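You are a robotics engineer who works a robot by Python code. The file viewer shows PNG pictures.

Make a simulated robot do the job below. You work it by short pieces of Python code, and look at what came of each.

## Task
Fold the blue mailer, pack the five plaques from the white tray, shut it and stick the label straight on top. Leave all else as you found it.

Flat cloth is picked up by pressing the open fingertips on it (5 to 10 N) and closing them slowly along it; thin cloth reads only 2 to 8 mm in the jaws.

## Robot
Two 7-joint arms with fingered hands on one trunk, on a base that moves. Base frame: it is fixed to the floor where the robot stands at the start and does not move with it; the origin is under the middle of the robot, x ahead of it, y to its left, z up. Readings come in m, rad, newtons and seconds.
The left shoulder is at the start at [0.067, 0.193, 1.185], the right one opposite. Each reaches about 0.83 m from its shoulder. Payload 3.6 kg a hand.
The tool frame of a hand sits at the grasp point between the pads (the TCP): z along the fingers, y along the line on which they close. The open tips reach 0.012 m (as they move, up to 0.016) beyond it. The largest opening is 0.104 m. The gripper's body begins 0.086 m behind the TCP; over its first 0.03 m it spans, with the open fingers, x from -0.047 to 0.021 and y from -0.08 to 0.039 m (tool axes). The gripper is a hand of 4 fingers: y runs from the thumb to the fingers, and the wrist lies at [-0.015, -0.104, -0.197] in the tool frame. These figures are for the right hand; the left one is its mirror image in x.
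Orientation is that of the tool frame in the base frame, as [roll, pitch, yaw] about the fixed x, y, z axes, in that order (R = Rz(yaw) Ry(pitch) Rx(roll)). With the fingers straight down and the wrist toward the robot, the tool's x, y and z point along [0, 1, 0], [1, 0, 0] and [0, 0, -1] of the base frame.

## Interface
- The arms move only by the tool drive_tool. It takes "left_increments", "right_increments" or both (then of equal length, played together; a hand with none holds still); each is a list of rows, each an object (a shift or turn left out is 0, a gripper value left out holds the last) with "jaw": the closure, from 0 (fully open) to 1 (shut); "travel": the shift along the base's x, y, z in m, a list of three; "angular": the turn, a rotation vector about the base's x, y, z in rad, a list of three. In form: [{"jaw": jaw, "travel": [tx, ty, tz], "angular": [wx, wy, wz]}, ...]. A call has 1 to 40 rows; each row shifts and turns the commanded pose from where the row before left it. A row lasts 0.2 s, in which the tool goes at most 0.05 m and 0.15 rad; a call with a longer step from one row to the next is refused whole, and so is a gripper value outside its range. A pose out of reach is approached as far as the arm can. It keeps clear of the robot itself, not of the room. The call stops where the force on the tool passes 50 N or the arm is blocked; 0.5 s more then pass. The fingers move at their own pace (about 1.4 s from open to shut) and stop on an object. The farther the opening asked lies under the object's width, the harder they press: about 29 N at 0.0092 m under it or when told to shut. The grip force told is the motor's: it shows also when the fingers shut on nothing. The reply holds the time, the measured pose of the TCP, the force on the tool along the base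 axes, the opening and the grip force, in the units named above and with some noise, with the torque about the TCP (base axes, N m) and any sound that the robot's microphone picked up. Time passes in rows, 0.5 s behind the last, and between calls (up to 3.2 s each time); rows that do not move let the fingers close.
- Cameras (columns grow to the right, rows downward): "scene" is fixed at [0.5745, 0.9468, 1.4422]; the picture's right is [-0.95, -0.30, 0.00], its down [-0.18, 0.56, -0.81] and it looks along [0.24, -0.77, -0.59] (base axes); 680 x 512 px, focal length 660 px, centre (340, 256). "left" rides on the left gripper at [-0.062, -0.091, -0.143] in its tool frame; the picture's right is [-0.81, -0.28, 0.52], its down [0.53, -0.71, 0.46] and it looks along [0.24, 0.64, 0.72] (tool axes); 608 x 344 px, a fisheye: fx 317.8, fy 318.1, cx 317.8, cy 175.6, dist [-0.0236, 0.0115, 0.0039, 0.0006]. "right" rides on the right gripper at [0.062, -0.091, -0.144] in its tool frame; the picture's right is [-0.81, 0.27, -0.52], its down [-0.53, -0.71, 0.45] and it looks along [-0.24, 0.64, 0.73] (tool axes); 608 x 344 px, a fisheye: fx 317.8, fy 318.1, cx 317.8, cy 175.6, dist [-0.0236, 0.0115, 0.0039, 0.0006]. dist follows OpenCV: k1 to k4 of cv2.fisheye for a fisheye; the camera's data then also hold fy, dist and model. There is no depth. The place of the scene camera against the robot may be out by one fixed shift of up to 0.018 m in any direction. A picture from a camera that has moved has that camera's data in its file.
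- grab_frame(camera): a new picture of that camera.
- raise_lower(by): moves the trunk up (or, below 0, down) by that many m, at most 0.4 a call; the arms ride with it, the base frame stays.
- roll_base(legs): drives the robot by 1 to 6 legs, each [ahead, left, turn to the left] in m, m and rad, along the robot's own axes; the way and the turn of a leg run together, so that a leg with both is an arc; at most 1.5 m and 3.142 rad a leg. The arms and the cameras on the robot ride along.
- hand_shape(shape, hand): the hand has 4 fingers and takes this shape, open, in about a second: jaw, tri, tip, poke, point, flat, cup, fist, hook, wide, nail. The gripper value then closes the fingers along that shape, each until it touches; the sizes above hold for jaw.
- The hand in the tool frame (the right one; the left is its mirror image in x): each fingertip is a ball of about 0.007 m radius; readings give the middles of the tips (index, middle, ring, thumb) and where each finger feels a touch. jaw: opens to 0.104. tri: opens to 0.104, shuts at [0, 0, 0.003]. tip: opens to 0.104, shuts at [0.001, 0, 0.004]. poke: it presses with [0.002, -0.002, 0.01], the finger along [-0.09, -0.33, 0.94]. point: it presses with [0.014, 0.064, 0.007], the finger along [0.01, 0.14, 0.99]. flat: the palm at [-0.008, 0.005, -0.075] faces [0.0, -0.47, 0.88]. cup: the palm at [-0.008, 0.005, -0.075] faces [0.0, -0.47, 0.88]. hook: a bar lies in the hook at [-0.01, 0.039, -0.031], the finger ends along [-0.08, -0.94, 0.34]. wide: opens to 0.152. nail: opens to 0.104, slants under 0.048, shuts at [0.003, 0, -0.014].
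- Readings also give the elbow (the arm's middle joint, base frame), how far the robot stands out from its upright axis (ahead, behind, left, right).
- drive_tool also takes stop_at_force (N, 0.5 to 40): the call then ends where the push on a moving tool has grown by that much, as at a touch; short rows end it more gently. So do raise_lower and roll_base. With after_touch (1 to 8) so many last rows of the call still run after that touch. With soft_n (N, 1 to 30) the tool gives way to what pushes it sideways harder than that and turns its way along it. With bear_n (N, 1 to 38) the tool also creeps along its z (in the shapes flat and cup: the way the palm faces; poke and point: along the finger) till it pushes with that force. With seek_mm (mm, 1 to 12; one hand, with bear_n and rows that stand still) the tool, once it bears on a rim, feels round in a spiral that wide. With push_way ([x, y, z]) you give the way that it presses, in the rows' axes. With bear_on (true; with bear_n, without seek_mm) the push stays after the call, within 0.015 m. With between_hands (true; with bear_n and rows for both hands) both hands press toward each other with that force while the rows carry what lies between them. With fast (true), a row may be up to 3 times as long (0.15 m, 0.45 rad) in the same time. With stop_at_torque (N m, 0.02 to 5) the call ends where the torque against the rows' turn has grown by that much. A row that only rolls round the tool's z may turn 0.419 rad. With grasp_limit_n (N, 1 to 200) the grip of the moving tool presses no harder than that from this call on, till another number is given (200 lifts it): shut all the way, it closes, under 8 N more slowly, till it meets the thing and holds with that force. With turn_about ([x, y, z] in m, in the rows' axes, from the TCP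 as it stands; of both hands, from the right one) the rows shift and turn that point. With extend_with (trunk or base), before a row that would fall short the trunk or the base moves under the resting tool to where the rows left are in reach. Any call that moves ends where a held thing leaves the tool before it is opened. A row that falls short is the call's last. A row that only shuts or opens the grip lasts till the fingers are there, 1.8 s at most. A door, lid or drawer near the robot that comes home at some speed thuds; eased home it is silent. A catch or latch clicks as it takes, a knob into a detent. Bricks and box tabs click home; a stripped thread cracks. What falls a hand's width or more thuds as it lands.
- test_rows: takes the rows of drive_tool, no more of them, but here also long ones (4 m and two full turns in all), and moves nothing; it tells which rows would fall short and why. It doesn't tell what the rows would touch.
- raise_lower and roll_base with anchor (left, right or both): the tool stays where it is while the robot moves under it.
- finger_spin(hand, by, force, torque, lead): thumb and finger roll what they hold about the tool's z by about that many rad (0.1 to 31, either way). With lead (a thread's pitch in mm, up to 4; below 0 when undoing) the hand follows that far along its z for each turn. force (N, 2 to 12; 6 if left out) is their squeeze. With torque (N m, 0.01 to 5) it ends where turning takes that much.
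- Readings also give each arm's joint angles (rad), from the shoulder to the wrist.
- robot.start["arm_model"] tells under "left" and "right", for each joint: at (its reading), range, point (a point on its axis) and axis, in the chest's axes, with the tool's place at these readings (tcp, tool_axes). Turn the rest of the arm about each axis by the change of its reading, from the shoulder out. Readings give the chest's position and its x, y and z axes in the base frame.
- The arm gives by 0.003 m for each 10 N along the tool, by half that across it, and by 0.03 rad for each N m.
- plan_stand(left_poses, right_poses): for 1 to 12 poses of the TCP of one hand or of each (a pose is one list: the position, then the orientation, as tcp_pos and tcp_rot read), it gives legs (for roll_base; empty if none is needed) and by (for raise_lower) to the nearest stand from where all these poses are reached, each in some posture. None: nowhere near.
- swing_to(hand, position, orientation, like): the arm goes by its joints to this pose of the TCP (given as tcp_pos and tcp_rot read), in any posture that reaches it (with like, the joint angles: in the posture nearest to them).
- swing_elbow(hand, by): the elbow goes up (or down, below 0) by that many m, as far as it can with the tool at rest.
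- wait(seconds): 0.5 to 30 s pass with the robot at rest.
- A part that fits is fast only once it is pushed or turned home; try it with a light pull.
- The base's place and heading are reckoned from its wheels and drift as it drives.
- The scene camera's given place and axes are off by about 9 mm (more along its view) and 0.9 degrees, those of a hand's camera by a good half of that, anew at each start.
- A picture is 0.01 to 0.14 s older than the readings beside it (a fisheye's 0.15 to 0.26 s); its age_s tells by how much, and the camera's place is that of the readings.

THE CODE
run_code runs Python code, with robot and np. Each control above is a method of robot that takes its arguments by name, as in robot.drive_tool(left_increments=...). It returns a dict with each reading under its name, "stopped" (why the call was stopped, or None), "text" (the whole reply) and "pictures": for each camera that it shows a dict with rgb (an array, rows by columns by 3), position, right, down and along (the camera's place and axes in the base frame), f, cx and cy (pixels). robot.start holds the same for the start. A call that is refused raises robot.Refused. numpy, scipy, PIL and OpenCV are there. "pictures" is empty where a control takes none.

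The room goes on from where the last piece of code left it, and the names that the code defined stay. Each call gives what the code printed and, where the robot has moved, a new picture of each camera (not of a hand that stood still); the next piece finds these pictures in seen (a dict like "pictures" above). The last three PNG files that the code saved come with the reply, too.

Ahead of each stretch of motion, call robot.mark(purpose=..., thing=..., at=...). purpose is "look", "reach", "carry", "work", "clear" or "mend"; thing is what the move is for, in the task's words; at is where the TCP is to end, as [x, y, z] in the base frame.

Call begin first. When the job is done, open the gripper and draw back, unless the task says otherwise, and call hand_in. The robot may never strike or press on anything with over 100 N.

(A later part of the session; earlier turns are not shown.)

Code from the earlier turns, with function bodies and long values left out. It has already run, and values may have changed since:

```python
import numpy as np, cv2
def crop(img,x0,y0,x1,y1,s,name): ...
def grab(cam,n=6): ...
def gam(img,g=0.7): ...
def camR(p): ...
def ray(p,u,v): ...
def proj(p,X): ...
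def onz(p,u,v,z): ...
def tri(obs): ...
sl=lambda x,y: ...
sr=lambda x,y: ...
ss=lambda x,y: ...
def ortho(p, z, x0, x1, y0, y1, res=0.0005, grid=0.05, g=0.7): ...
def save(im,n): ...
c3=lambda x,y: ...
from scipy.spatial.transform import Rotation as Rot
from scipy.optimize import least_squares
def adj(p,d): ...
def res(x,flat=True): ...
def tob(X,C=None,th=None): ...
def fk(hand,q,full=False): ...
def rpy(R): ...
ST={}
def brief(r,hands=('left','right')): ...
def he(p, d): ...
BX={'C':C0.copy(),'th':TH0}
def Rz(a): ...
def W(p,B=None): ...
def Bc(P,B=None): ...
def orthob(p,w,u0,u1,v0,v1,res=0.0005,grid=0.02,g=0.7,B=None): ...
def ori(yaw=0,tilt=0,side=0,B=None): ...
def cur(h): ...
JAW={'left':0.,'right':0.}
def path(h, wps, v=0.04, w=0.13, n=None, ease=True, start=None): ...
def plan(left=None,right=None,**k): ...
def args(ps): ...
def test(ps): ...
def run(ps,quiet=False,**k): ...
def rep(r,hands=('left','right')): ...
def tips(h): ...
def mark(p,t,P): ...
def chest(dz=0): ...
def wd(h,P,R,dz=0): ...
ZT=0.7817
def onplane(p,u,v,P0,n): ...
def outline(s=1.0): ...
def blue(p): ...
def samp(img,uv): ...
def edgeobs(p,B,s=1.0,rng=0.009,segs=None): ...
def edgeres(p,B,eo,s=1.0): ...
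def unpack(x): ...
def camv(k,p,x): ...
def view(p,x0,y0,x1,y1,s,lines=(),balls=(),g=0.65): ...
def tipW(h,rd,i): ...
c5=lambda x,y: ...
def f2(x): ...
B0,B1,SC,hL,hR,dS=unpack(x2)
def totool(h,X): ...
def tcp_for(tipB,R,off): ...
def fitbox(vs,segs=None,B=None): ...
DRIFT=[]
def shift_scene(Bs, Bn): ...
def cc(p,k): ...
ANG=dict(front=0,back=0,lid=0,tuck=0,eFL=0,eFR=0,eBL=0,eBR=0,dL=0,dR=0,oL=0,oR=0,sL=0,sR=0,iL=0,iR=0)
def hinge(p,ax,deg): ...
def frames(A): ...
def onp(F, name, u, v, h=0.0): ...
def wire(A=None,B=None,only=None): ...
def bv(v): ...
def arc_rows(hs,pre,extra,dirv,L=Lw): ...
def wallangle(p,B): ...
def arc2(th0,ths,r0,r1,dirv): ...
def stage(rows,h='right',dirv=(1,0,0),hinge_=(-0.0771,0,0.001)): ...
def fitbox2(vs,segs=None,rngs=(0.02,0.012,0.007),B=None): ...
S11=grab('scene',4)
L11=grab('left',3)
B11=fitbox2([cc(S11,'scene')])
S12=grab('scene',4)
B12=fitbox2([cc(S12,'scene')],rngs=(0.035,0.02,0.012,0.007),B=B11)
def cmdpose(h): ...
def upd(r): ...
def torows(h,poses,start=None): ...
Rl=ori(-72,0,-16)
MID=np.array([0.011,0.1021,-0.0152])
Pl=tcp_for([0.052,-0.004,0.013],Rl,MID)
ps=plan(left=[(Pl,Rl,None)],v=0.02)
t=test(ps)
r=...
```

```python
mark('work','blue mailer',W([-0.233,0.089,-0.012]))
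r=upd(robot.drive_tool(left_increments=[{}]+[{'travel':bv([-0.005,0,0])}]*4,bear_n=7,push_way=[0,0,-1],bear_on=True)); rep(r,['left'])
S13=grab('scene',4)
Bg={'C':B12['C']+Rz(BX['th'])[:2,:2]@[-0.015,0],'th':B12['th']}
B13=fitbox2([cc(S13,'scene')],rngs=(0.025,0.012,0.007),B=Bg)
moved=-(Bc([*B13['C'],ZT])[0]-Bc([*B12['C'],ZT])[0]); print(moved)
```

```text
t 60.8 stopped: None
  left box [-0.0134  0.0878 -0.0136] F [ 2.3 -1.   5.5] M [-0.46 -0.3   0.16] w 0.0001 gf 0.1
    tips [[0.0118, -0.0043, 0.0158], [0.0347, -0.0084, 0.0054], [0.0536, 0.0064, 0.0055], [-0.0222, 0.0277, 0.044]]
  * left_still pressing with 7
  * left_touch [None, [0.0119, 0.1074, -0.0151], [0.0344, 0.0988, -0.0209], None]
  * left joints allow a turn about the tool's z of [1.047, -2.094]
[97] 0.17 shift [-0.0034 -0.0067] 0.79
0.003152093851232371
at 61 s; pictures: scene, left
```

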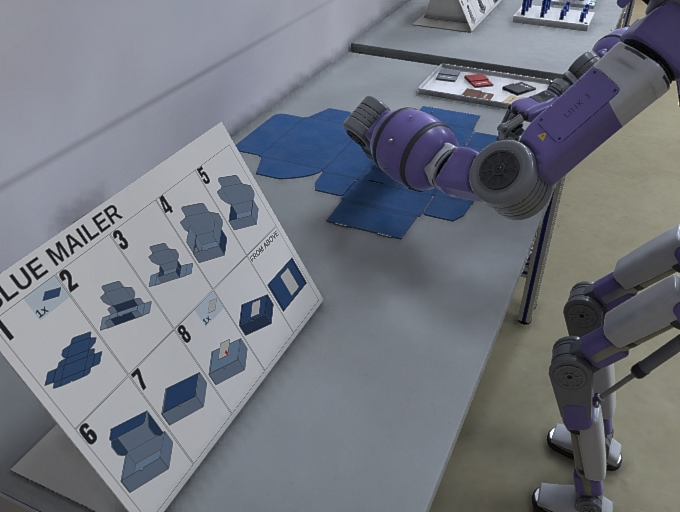

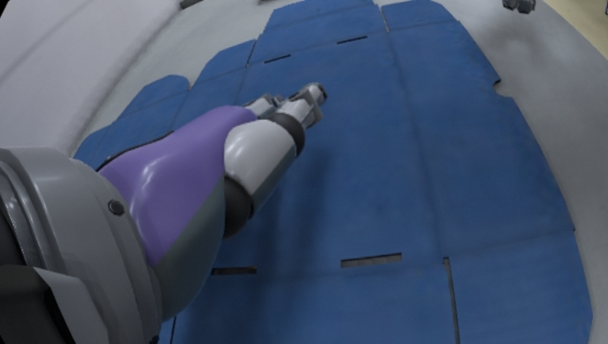

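```python
IX={'right':np.array([0.001,0.027,-0.0139]),'left':np.array([-0.001,0.027,-0.0139])}
TH={'right':np.array([0.0013,-0.0275,-0.0150]),'left':np.array([-0.0013,-0.0275,-0.0150])}
Rl=ori(-18,-8);Rr=ori(18,-8)
Pl=tcp_for([0.086,0.245,0.022],Rl,IX['left']);Pr=tcp_for([0.086,-0.245,0.022],Rr,IX['right'])
mark('mend','blue mailer',Pl)
ps=plan(left=[(W([0.0,0.10,0.015]),ori(-66,-1,-13),None),(W([0.03,0.17,0.035]),ori(-45,-4,-6),None)],right=[(W([-0.08,-0.14,0.045]),ori(34,8),None)])
t=test(ps)
if 'every row' in t:
    run(ps,quiet=True)
    upd(robot.hand_shape(shape='nail',hand='left')); JAW['left']=0.
    ps=plan(left=[(Pl,Rl,0.62)],right=[(Pr,Rr,None)])
    for i in range(len(ps['left'])): ps['left'][i]=(ps['left'][i][0],ps['left'][i][1],0.62)
    t=test(ps)
    if 'every row' in t: run(ps)
```

```text
{'left': 5, 'right': 5} every row is in reach
left fingertips at the last pose, as now bent (base frame): [[0.893, -0.191, 0.833], [0.917, -0.185, 0.824], [0.93, -0.165, 0.828], [0.849, -0.178, 0.862]]
right fingertips at the last pose, as now bent (base frame): [[0.715, -0.391, 0.844], [0.688, -0.416, 0.873], [0.692, -0.432, 0.88], [0.666, -0.416, 0.838]]
{'left': 6, 'right': 6} every row is in reach
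left fingertips at the last pose, as now bent (base frame): [[0.931, -0.052, 0.783], [0.883, -0.021, 0.836], [0.887, -0.005, 0.844], [0.825, -0.012, 0.798]]
right fingertips at the last pose, as now bent (base frame): [[0.845, -0.529, 0.805], [0.822, -0.544, 0.842], [0.823, -0.56, 0.85], [0.792, -0.54, 0.813]]
t 65.5 stopped: None
  left box [0.0602 0.2558 0.0115] F [ 0.9 -0.2 -0.1] M [-0.02 -0.03  0.02] w 0.0408 gf 0.1
    tips [[0.0874, 0.2457, 0.0213], [0.0648, 0.264, 0.0585], [0.0684, 0.2801, 0.0662], [0.0358, 0.2622, 0.0297]]
  right box [ 0.0574 -0.2551  0.0118] F [0.2 0.2 0.8] M [ 0.01 -0.01  0.  ] w 0.0409 gf 0.1
    tips [[0.0844, -0.2454, 0.0218], [0.0621, -0.2634, 0.0587], [0.0662, -0.2782, 0.0672], [0.0323, -0.2625, 0.0305]]
  * left joints allow a turn about the tool's z of [1.396, -2.618]
  * right joints allow a turn about the tool's z of [1.745, -1.396]
at 66 s; pictures: scene, right, left
```

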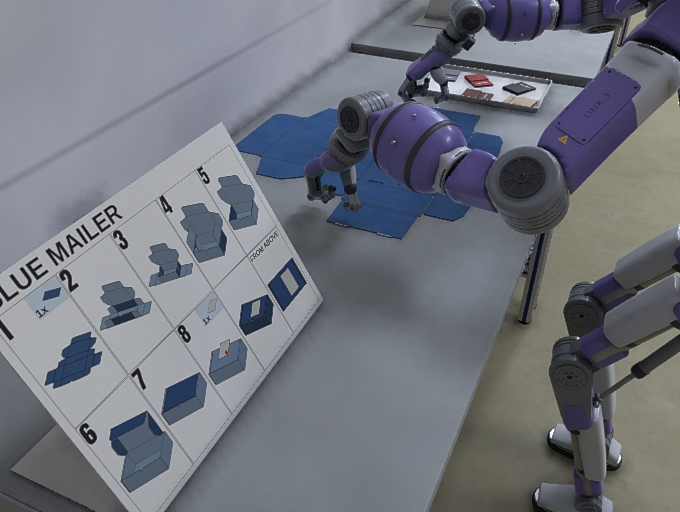

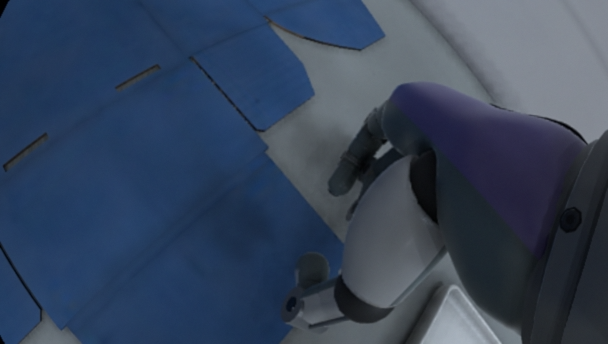

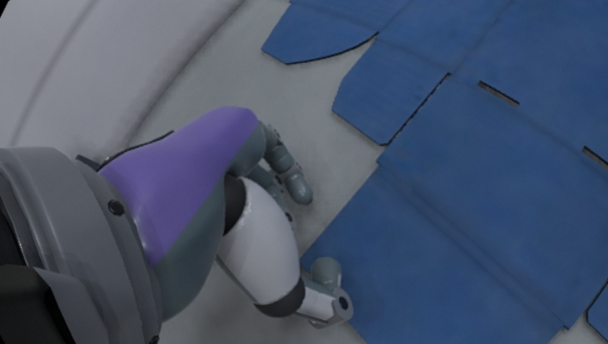

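```python
L14=grab('left',4);R14=grab('right',4);S14=grab('scene',4)
fitbox2([cc(L14,'left')]);fitbox2([cc(R14,'right')]);Bs=fitbox2([cc(S14,'scene')])
Bn=fitbox2([cc(L14,'left'),cc(R14,'right')])
shift_scene(Bs,Bn)
Rd,td=DRIFT[-1]; TEDGE=Rd@W([-0.289,0,0])+td
BX.update(Bn); print('edge',Bc(TEDGE),'th',np.degrees(BX['th']),ST['robot x, y, heading'])
ps=plan(left=[(tcp_for([0.084,0.245,0.0105],Rl,IX['left']),Rl,None)],right=[(tcp_for([0.084,-0.245,0.0105],Rr,IX['right']),Rr,None)],v=0.007)
run(ps,quiet=True)
dn=[{'travel':[0,0,-0.001]}]*2+[{}]*3
r=upd(robot.drive_tool(left_increments=dn,right_increments=dn,bear_n=3,push_way=[0,0,-1])); rep(r)
```

```text
[27] 0.28 shift [-0.0063  0.0004] -0.15
[25] 1.23 shift [-0.0019 -0.0022] 0.46
[88] 0.18 shift [-0.0035 -0.0066] 0.79
[28, 25] 1.48 shift [-0.0028 -0.0022] 0.65
edge [-0.2854  0.0105  0.    ] th -6.128345648881359 [0.3054, -0.2148, -0.126]
t 68.2 stopped: None
  left box [ 0.0554  0.2534 -0.0064] F [-0.2  1.2  3.4] M [-0.05 -0.09  0.03] w 0.0408 gf 0.0
    tips [[0.0825, 0.243, 0.0034], [0.06, 0.2612, 0.0406], [0.0638, 0.2772, 0.0485], [0.0311, 0.26, 0.0118]]
  right box [ 0.0571 -0.2548 -0.0056] F [ 0.7 -0.5  3.2] M [ 0.07 -0.09 -0.02] w 0.0406 gf 0.1
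    tips [[0.0842, -0.2455, 0.0046], [0.0614, -0.2633, 0.0413], [0.0653, -0.2782, 0.0498], [0.0321, -0.2605, 0.0135]]
  * left_mean force [0.62, 0.18, 2.05]
  * left_touch [[-0.004, 0.0302, -0.0082], None, None, None]
  * right_mean force [0.36, -0.05, 1.69]
  * right_touch [[0.0035, 0.0303, -0.0085], None, None, None]
  * left joints allow a turn about the tool's z of [1.571, -2.618]
  * right joints allow a turn about the tool's z of [2.443, -1.396]
at 68 s; pictures: scene, right, left
```

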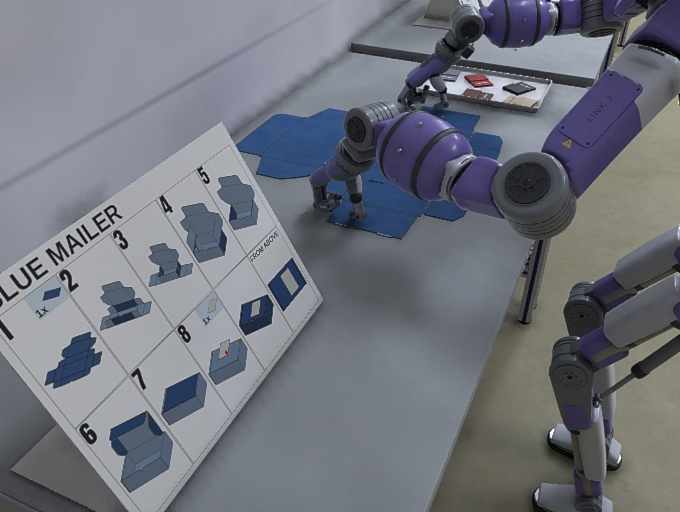

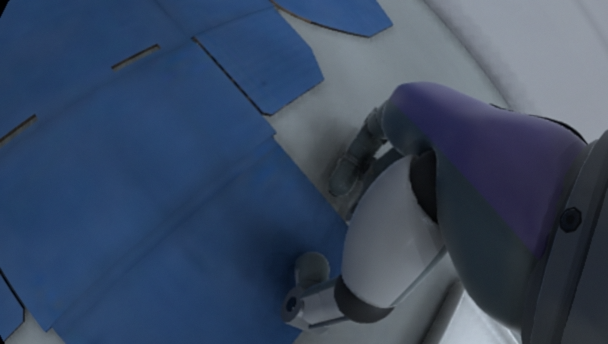

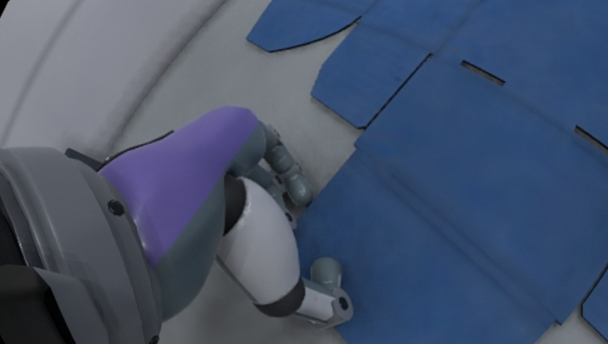

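```python
mark('work','blue mailer',W([-0.19,0.253,-0.006]))
pr=[{'travel':bv([-0.003,0,0])}]+[{'travel':bv([-0.006,0,0])}]*5
r=upd(robot.drive_tool(left_increments=pr,right_increments=pr,bear_n=3,push_way=[0,0,-1])); rep(r)
S15=grab('scene',4)
Bg={'C':BX['C']+Rz(BX['th'])[:2,:2]@[-0.022,0],'th':BX['th']}
B15=fitbox2([cc(S15,'scene')],rngs=(0.025,0.012,0.007),B=Bg)
moved=-Bc([*B15['C'],ZT])[0]; print(moved)
```

```text
t 69.9 stopped: None
  left box [ 0.0225  0.2538 -0.0041] F [ 0.6 -0.   2.7] M [-0.01 -0.07 -0.01] w 0.0397 gf 0.1
    tips [[0.0496, 0.2433, 0.0057], [0.0271, 0.2615, 0.0429], [0.0309, 0.2776, 0.0508], [-0.0018, 0.2604, 0.0141]]
  right box [ 0.0241 -0.2557 -0.0032] F [0.7 0.6 3.4] M [ 0.04 -0.11 -0.01] w 0.0398 gf 0.1
    tips [[0.0513, -0.2462, 0.0058], [0.0283, -0.2643, 0.0437], [0.0322, -0.2791, 0.0522], [-0.0006, -0.2609, 0.0155]]
  * left_touch [[-0.0048, 0.0232, -0.0056], None, None, None]
  * right_touch [[0.0043, 0.023, -0.0057], None, None, None]
  * left joints allow a turn about the tool's z of [2.094, -1.571]
  * right joints allow a turn about the tool's z of [2.967, -1.745]
[90] 0.19 shift [-0.0295 -0.0014] 0.68
0.029477268283051354
at 70 s; pictures: scene, right, left
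```

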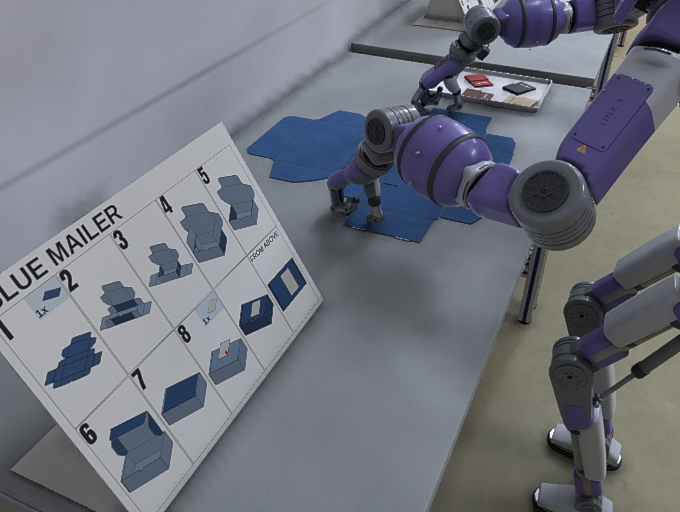

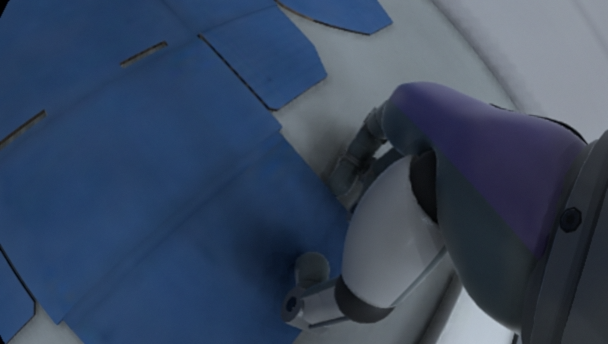

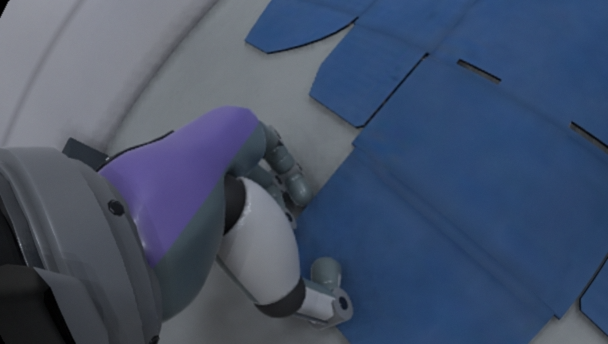

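```python
r=upd(robot.drive_tool(left_increments=[{}]*3,right_increments=[{'travel':bv([-0.0043,0,0])}]*3,bear_n=5,push_way=[0,0,-1]))
r=upd(robot.roll_base(legs=[[-0.202,0,0]])); rep(r); print(ST['robot x, y, heading'])
S16=grab('scene',4);L16=grab('left',4);R16=grab('right',4)
Bg={'C':BX['C']+Rz(BX['th'])[:2,:2]@[-0.238,0],'th':np.radians(-7)}
Bs=fitbox2([cc(S16,'scene')],rngs=(0.025,0.012,0.007),B=Bg)
fitbox2([cc(L16,'left')],B=Bs);fitbox2([cc(R16,'right')],B=Bs)
Bn=fitbox2([cc(L16,'left'),cc(R16,'right')],B=Bs)
```

```text
t 73.0 stopped: None
  left box [-0.1802  0.2554 -0.0057] F [-1.  -0.6  5.5] M [-0.07 -0.15 -0.03] w 0.0386 gf 0.0
    tips [[-0.1558, 0.2444, 0.0048], [-0.1757, 0.2632, 0.0413], [-0.1718, 0.2792, 0.0492], [-0.2045, 0.2621, 0.0125]]
  right box [-0.1928 -0.2533 -0.0048] F [-1.8 -1.3  5.3] M [ 0.06 -0.13  0.02] w 0.0385 gf 0.1
    tips [[-0.168, -0.2435, 0.0055], [-0.1886, -0.2618, 0.0421], [-0.1848, -0.2767, 0.0506], [-0.2166, -0.2598, 0.0135]]
  * left_touch [[-0.0036, 0.0293, -0.0083], None, None, None]
  * right_touch [[0.0038, 0.0294, -0.0072], None, None, None]
[0.1018, -0.1869, -0.131]
[84] 0.31 shift [-0.2457  0.003 ] -1.1
[21] 0.29 shift [-0.2467  0.0067] -2.04
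[19] 0.35 shift [-0.2421  0.0024] -1.24
[21, 19] 1.19 shift [-0.243   0.0024] -1.04
at 73 s; pictures: scene, right, left
```

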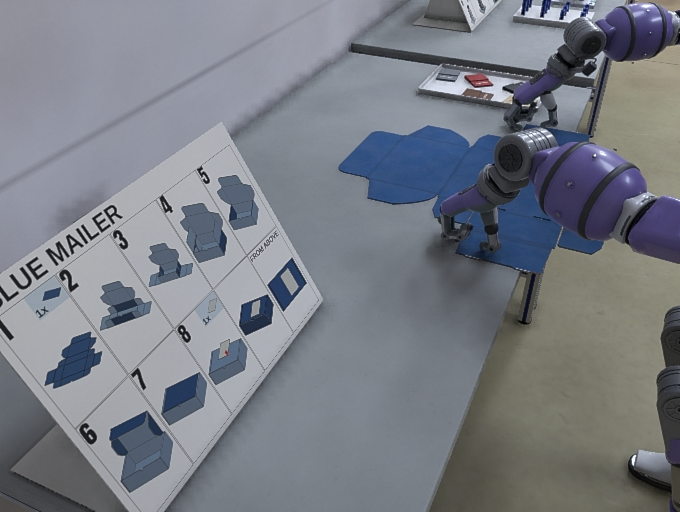

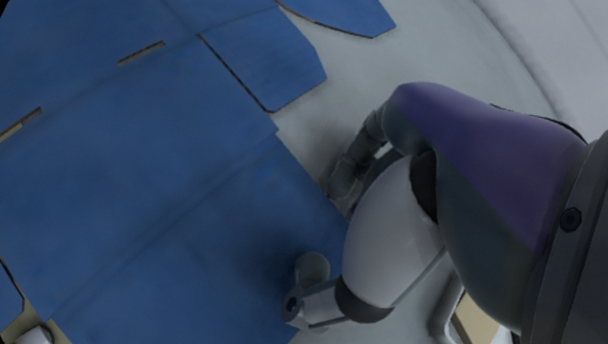

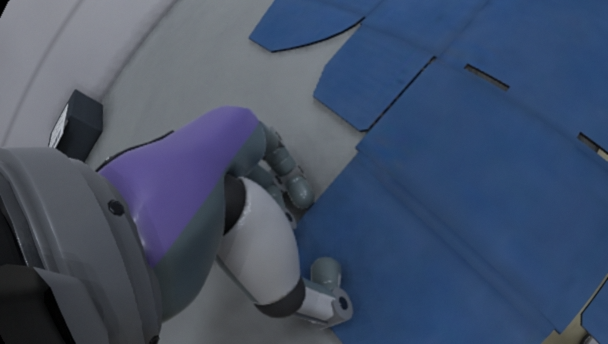

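```python
shift_scene(Bs,Bn); Rd,td=DRIFT[-1]; TEDGE=Rd@TEDGE+td
BX.update(Bn); print('edge',Bc(TEDGE),np.degrees(BX['th']))
mark('reach','front wall of the blue mailer',W([-0.13,-0.055,-0.01]))
Rl=ori(-75,0); Rr=ori(25,30)
ps=plan(left=[(W([0.06,0.245,0.015]),ori(-24,-6),0.55),(W([0.035,0.13,0.035]),ori(-60,-2),0.3),(W([0.028,0.062,0.020]),Rl,0.3)],
  right=[(W([0.04,-0.25,0.02]),ori(18,-6),None),(W([-0.07,-0.15,0.05]),ori(24,12),None),(tcp_for([-0.170,-0.068,0.022],Rr,TH['right']),Rr,None),(tcp_for([-0.170,-0.068,-0.013],Rr,TH['right']),Rr,None)])
print([round(wd('right',p[0],p[1]),3) for p in ps['right']])
t=test(ps)
if 'every row' in t: run(ps); print(ST['left_fingertips'])
```

```text
edge [-0.0398  0.0068  0.    ] -7.168568392037853
[np.float64(0.414), np.float64(0.378), np.float64(0.339), np.float64(0.301), np.float64(0.272), np.float64(0.252), np.float64(0.247), np.float64(0.261), np.float64(0.288), np.float64(0.309)]
{'left': 10, 'right': 10} every row is in reach
left fingertips at the last pose, as now bent (base frame): [[0.582, -0.215, 0.817], [0.589, -0.185, 0.85], [0.605, -0.18, 0.858], [0.576, -0.163, 0.818]]
right fingertips at the last pose, as now bent (base frame): [[0.413, -0.28, 0.795], [0.376, -0.303, 0.809], [0.375, -0.32, 0.815], [0.369, -0.295, 0.77]]
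t 75.5 stopped: None
  left box [0.029  0.0613 0.0232] F [-0.2 -0.1  0.2] M [-0.02 -0.01  0.03] w 0.0733 gf 0.1
    tips [[0.04, 0.0197, 0.0196], [0.0368, 0.0679, 0.07], [0.0521, 0.0746, 0.0775], [0.0178, 0.1048, 0.021]]
  right box [-0.1413 -0.0527 -0.0099] F [0.2 0.3 0. ] M [ 0.   -0.01 -0.01] w 0.0403 gf 0.0
    tips [[-0.1273, -0.0448, 0.0159], [-0.1622, -0.0726, 0.0283], [-0.1609, -0.0888, 0.0347], [-0.1706, -0.0661, -0.0104]]
  * left joints allow a turn about the tool's z of [2.618, -2.618]
  * right joints allow a turn about the tool's z of [0.349, -4.887]
[[0.0, 0.0431, 0.0034], [0.0091, -0.0046, -0.0468], [0.0256, -0.0072, -0.0543], [0.0003, -0.0449, 0.0024]]
at 75 s; pictures: scene, right, left
```

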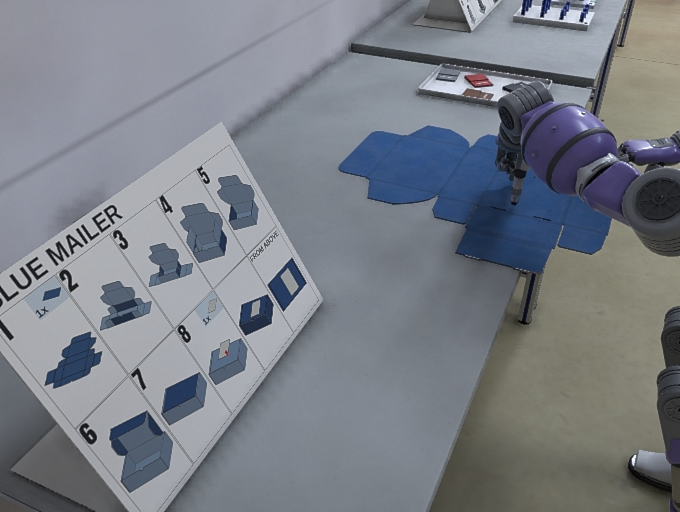

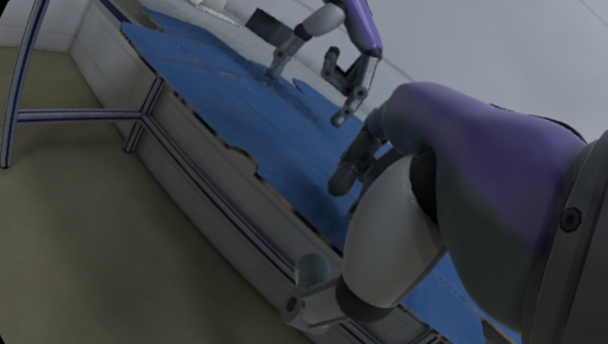

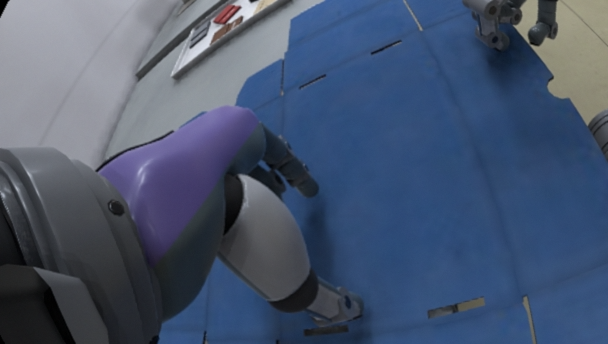

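```python
L17=grab('left',3); fitbox2([cc(L17,'left')],rngs=(0.012,0.007))
Rr=ori(25,30)
ps=plan(left=[(W([0.028,0.062,0.0135]),ori(-75,1),None)],right=[(tcp_for([-0.165,-0.066,-0.0125],Rr,TH['right']),Rr,None),(tcp_for([-0.149,-0.066,-0.0125],Rr,TH['right']),Rr,None)],n=4)
run(ps,quiet=True)
r=upd(robot.drive_tool(left_increments=[{}]*4,bear_n=24,bear_on=True)); rep(r)
HF=np.array([-0.0771,0,0.0008])
def fw(th,r,v,off=0.0083):
    t=np.radians(th); return HF+[0,v,0]+r*np.array([-np.cos(t),0,np.sin(t)])+off*np.array([-np.sin(t),0,-np.cos(t)])
def fwpose(th):
    tilt=np.interp(th,[0,40,100,140],[30,27,12,4]); R=ori(25,tilt)
    return (tcp_for(fw(th,np.interp(th,[0,20,50],[0.072,0.071,0.066]),-0.066),R,TH['right']),R,None)
def still(ps,n=2):
    return {h:p+[p[-1]]*n for h,p in ps.items()}
def meanF(h): return Rz(BX['th']).T@np.array(ST[h+'_mean force'])
def fwreport():
    t=tips('right')[3]-HF; rr=np.hypot(t[0],t[2]); th=np.degrees(np.arctan2(t[2],-t[0])+np.arcsin(0.0083/rr)); F=meanF('right'); a=np.radians(th)
    print('ang %.1f r %.4f'%(th,rr),'F',F.round(2),'M %.3f'%(-(F@[np.sin(a),0,np.cos(a)])*rr),'axial %.2f'%(F@[-np.cos(a),0,np.sin(a)]),ST.get('right_touch'),'L',meanF('left').round(1),ST['stopped'])
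mark('work','front wall of the blue mailer',fwpose(120)[0])
for ths in([2,6,10],[16,22,28],[36,44,52,60]):
    run(still({'right':[fwpose(t) for t in ths]}),quiet=True); fwreport()
    if ST['stopped'] or not ST.get('right_touch'): break
```

```text
[19] 0.26 shift [0.0027 0.0005] -1.16
t 78.1 stopped: None
  left box [0.0271 0.0606 0.0116] F [-1.8  0.1 22.7] M [ 0.36  0.18 -0.07] w 0.0717 gf 5.9
    tips [[0.0383, 0.0189, 0.0086], [0.0342, 0.0677, 0.0596], [0.0488, 0.0737, 0.0684], [0.0151, 0.1063, 0.0074]]
  right box [-0.1207 -0.0559 -0.013 ] F [-0.7 -0.4  0.4] M [ 0.   -0.03  0.  ] w 0.0403 gf 0.1
    tips [[-0.1068, -0.0481, 0.0129], [-0.1417, -0.076, 0.025], [-0.1405, -0.0923, 0.0313], [-0.1499, -0.0693, -0.0138]]
  * left_mean force [-1.01, 0.09, 18.17]
  * left_still pressing with 24
  * left_touch [[-0.0021, 0.0469, 0.0106], None, None, [-0.0038, -0.0528, 0.0096]]
  * right_mean force [-0.02, -0.08, -0.11]
  * left joints allow a turn about the tool's z of [2.618, -2.793]
ang 8.9 r 0.0719 F [-0.46 -0.62 -2.92] M 0.213 axial -0.00 [None, None, None, [0.0025, -0.0257, -0.0196]] L [-1.6  2.4 24.1] None
ang 27.7 r 0.0691 F [-1.55 -1.34 -4.56] M 0.329 axial -0.74 [None, None, None, [0.001, -0.0243, -0.0185]] L [-1.8  2.3 23.1] None
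ang 56.7 r 0.0696 F [-2.64 -1.17 -3.74] M 0.297 axial -1.67 [None, None, None, [0.0028, -0.0213, -0.0168]] L [-1.8  1.4 23.6] None
at 82 s; pictures: scene, right, left
```

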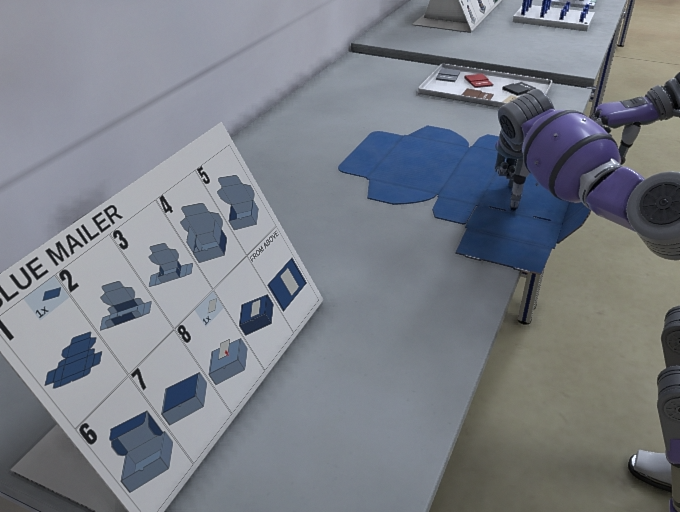

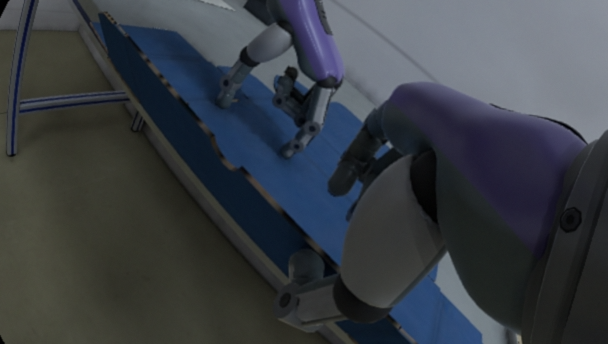

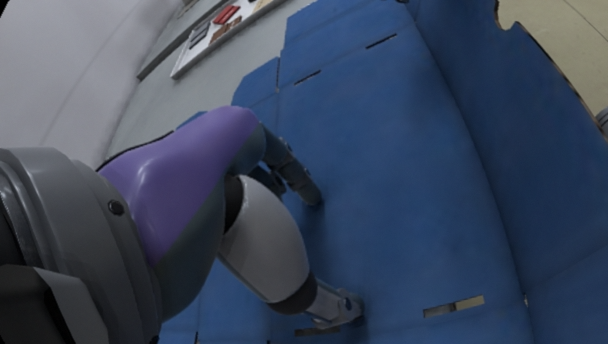

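```python
run(still({'right':[fwpose(t) for t in(68,78,88,98,107,114,118)]}),quiet=True); fwreport()
R18=grab('right',2);L18=grab('left',2)
run(still({'right':[fwpose(t) for t in(112,106)]}),quiet=True); fwreport()
save(np.vstack([view(cc(R18,'right'),0,0,608,344,1.7,wire(dict(ANG,front=116),only=('front','eFL','eFR','base'))),view(cc(L18,'left'),0,0,608,344,1.7,wire(dict(ANG,front=116),only=('front','eFL','eFR','base')))]),'a.png')
```

```text
ang 116.6 r 0.0684 F [-3.36  0.99  0.2 ] M 0.212 axial -1.32 [None, None, None, [0.0017, -0.0218, -0.0079]] L [-0.2  1.5 22.8] None
ang 104.7 r 0.0667 F [-1.7  -0.16  1.55] M 0.136 axial 1.07 [None, None, None, [0.0009, -0.0223, -0.0081]] L [-0.7  1.7 23.2] None
at 85 s; pictures: scene, right, a.png
```

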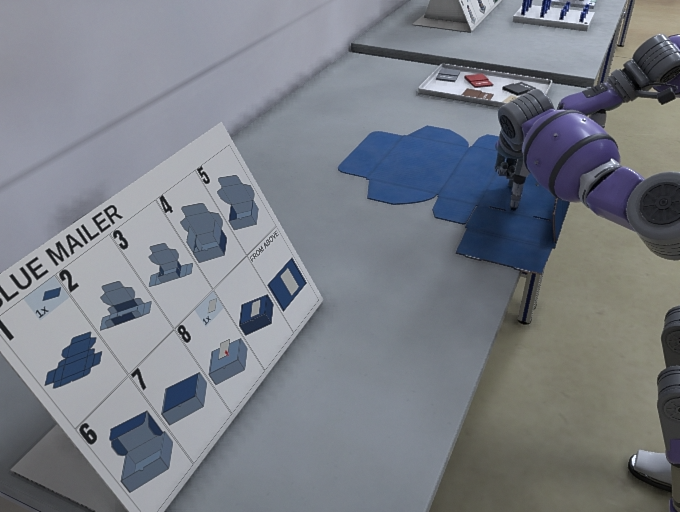

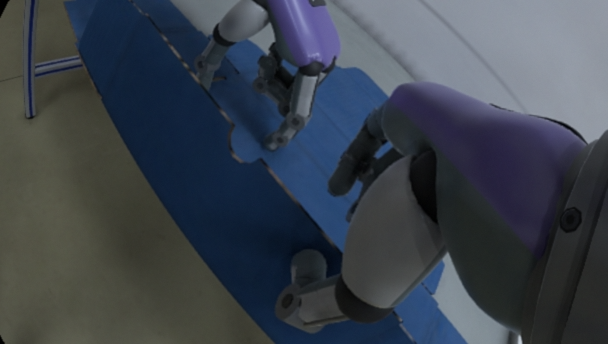

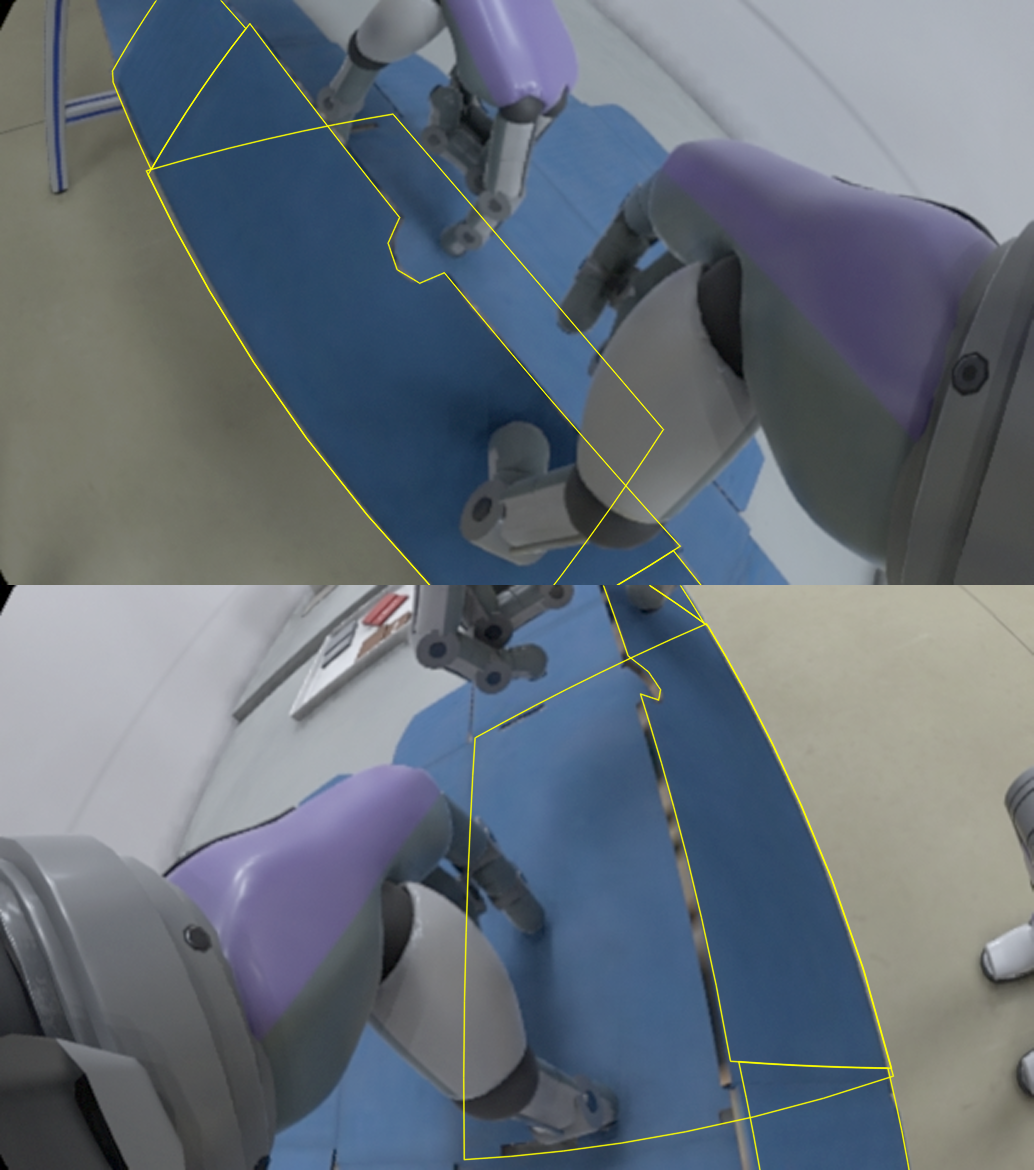

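```python
run(still({'right':[fwpose(t) for t in(114,121,125)]},2),quiet=True); fwreport()
run(still({'right':[fwpose(t) for t in(118,106,94,84,79)]},1),quiet=False)
R18=grab('right',2);L18=grab('left',2)
o=('front','eFL','eFR','base')
save(np.vstack([view(cc(R18,'right'),0,0,608,344,1.7,wire(dict(ANG,front=90),only=o)),view(cc(L18,'left'),0,0,608,344,1.7,wire(dict(ANG,front=90),only=o))]),'a.png')
```

```text
ang 120.2 r 0.0643 F [-3.2  -0.61  0.41] M 0.191 axial -1.26 [None, None, None, [0.0009, -0.0233, -0.0075]] L [-0.6  1.6 22.5] None
t 88.4 stopped: None
  right box [-0.0665 -0.0538  0.0537] F [-1.6  0.1  0. ] M [-0.02 -0.01 -0.04] w 0.0413 gf 0.1
    tips [[-0.0476, -0.0437, 0.0753], [-0.0792, -0.0697, 0.097], [-0.0766, -0.0853, 0.1045], [-0.0964, -0.0643, 0.0598]]
  * left_still pressing with 24
  * left_touch [[-0.0031, 0.041, 0.0118], None, None, [-0.0031, -0.0501, 0.0101]]
  * right_touch [None, None, None, [-0.0003, -0.022, -0.0126]]
  * right joints allow a turn about the tool's z of [1.745, -5.236]
at 88 s; pictures: scene, right, a.png
```

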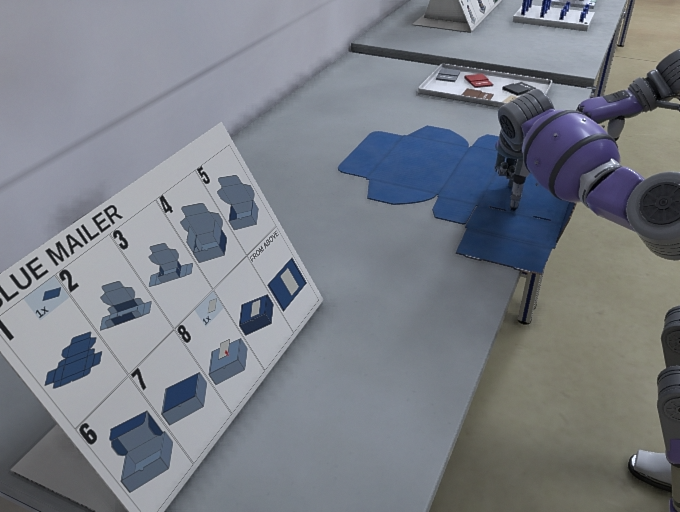

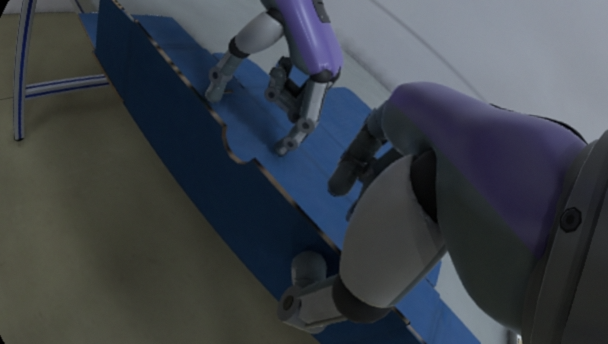

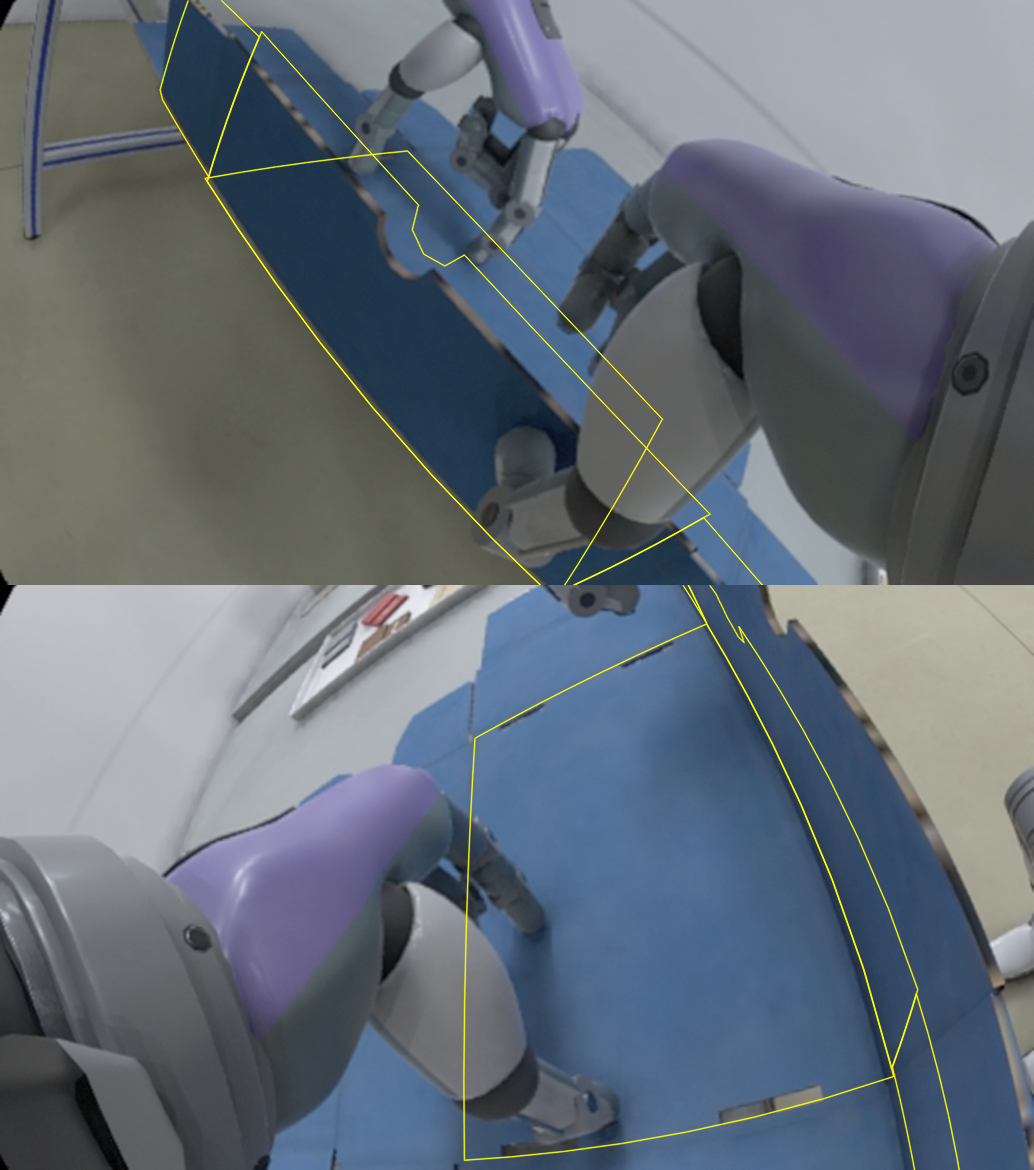

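```python
r=upd(robot.wait(seconds=0.6)); fwreport()
for ths in([73,67],[60,54],[47,41]):
    run(still({'right':[fwpose(t) for t in ths]},3),quiet=True); fwreport()
    if not ST.get('right_touch'): break
R18=grab('right',2);L18=grab('left',2)
```

```text
ang 79.8 r 0.0621 F [-1.09 -0.05  0.03] M 0.067 axial 0.22 [None, None, None, [0.0006, -0.022, -0.0148]] L [-0.7  1.8 22.6] None
ang 66.9 r 0.0673 F [-0.33  0.51  0.02] M 0.020 axial 0.15 [None, None, None, [-0.0016, -0.0219, -0.0163]] L [-0.7  1.4 23.1] None
ang 54.0 r 0.0653 F [-0.36 -0.01 -0.05] M 0.021 axial 0.17 None L [-1.2  1.6 22.8] None
at 91 s; pictures: scene, right
```

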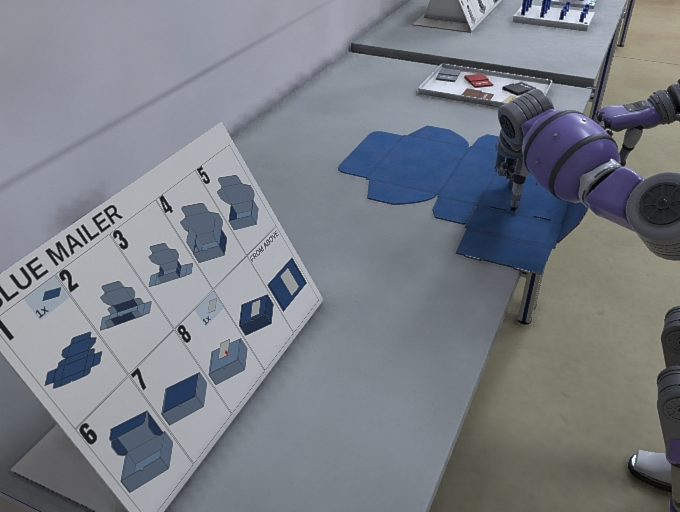

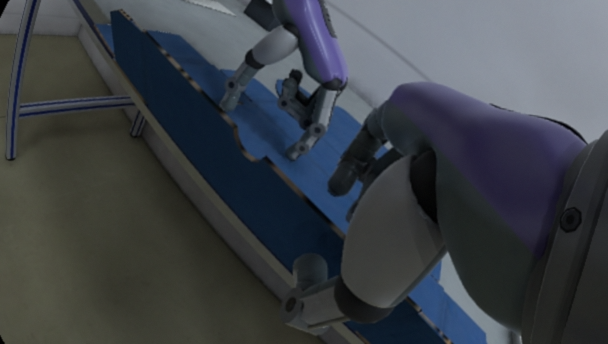

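```python
def wirec(A,only,col,B=None): return [(l,col) for l in wire(dict(ANG,**A),B=B,only=only)]
o=('front','eFL')
save(view(cc(R18,'right'),80,0,380,300,3.5,wirec(dict(front=55),o,(255,0,0))+wirec(dict(front=65),o,(0,255,0))),'a.png')
def fwpose(th):
    tilt=np.interp(th,[0,40,100,140,170],[30,27,12,4,3]); R=ori(25,tilt)
    return (tcp_for(fw(th,np.interp(th,[0,20,50],[0.072,0.071,0.066]),-0.066),R,TH['right']),R,None)
mark('work','front wall of the blue mailer',fwpose(168)[0])
run(still({'right':[fwpose(t) for t in(62,76,92,108,122,134,144,150)]},2),quiet=True); fwreport()
```

```text
ang 144.8 r 0.0671 F [-8.38 -2.64 11.75] M 0.969 axial -0.06 [None, None, None, [-0.0007, -0.0221, -0.0083]] L [ 0.8 -0.2 23.1] None
at 93 s; pictures: scene, right, a.png
```

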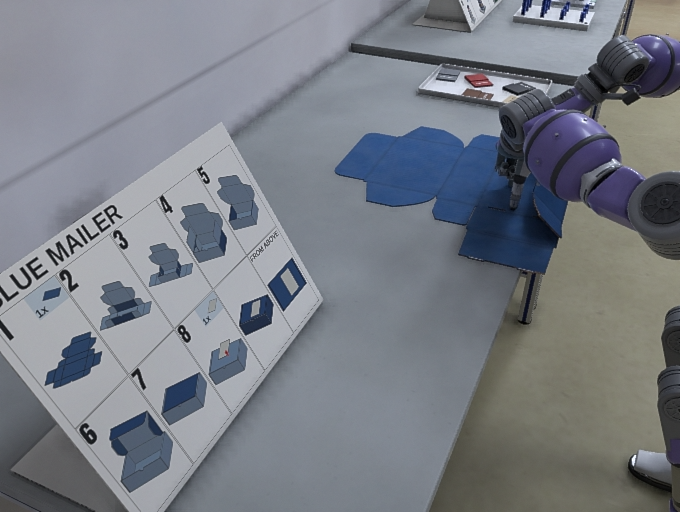

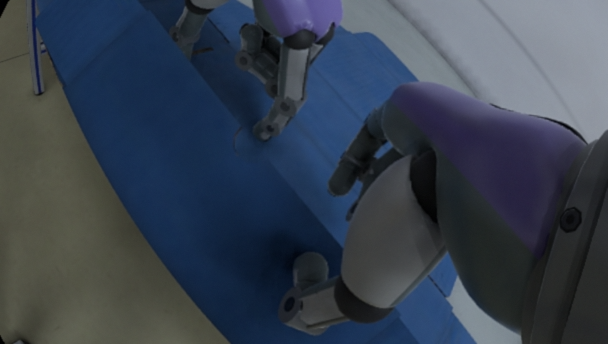

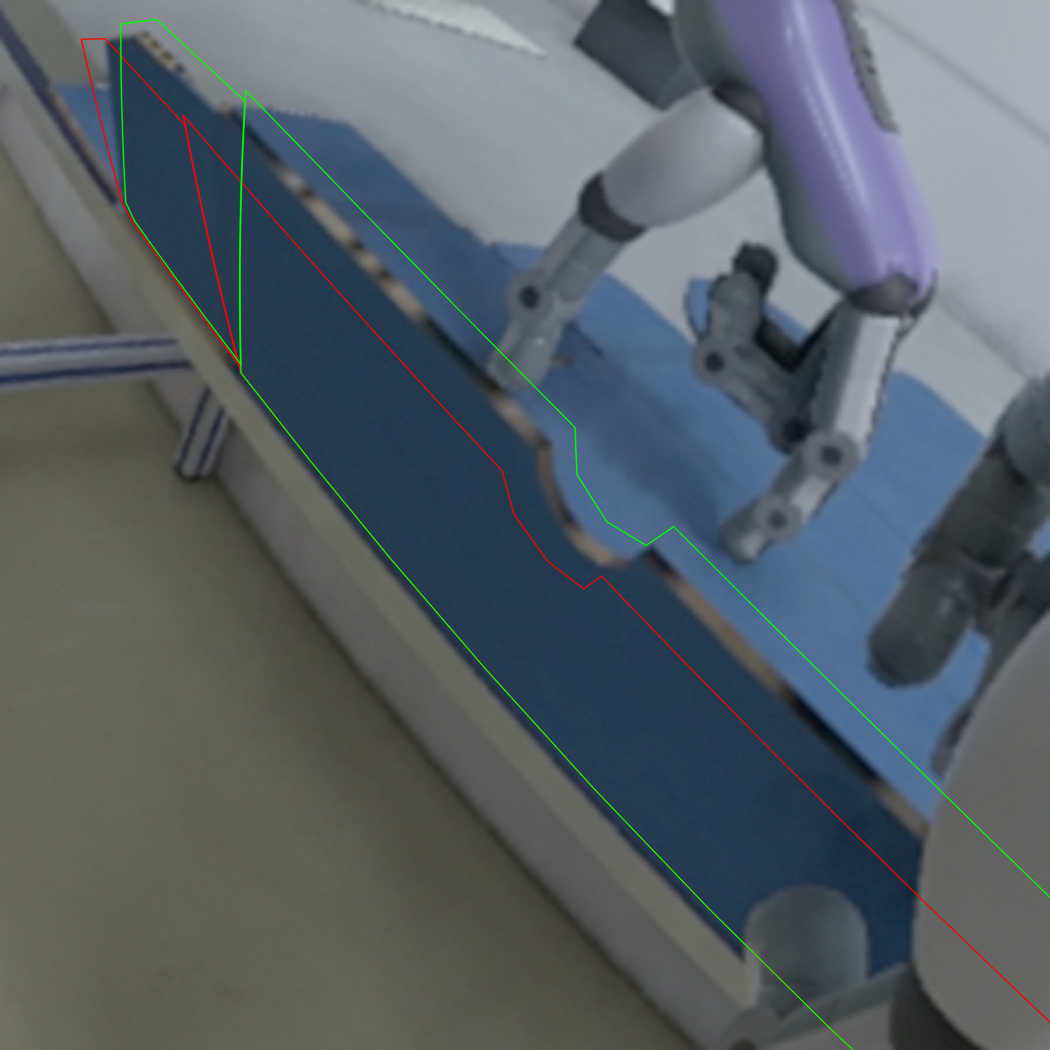

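```python
R19=grab('right',2);L19=grab('left',2)
run(still({'right':[fwpose(t) for t in(138,122,104,88,76,68)]},1),quiet=False)
R20=grab('right',2);L20=grab('left',3);S20=grab('scene',4)
segs_b=[s_ for s_ in outline() if s_[0][0]>-0.077 and s_[1][0]>-0.077]
Bs=fitbox2([cc(S20,'scene')],segs_b)
o=('front','eFL')
a=view(cc(R19,'right'),0,0,400,344,1.7,wirec(dict(front=135),o,(255,0,0),Bs)+wirec(dict(front=145),o,(0,255,0),Bs))
b=view(cc(R20,'right'),0,0,400,344,1.7,wirec(dict(front=70),o,(255,0,0),Bs)+wirec(dict(front=80),o,(0,255,0),Bs))
save(np.hstack([a,b]),'a.png')
save(view(cc(L20,'left'),200,0,608,344,3,wirec(dict(front=70),o+('base','oR','iR','eBR'),(255,0,0),Bs)+wirec(dict(front=80),o,(0,255,0),Bs)),'b.png')
```

```text
t 95.1 stopped: None
  right box [-0.0808 -0.0546  0.0525] F [0.4 0.5 0.7] M [-0.04  0.    0.01] w 0.04 gf 0.0
    tips [[-0.0631, -0.0451, 0.0752], [-0.0955, -0.0716, 0.0947], [-0.0933, -0.0874, 0.1019], [-0.1091, -0.0663, 0.0575]]
  * left_still pressing with 24
  * left_touch [[-0.0025, 0.044, 0.0112], None, None, [-0.0031, -0.0509, 0.01]]
  * right joints allow a turn about the tool's z of [1.222, -5.236]
[78] 0.21 shift [ 0.0057 -0.0003] 2.25
at 95 s; pictures: scene, right, a.png, b.png
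```

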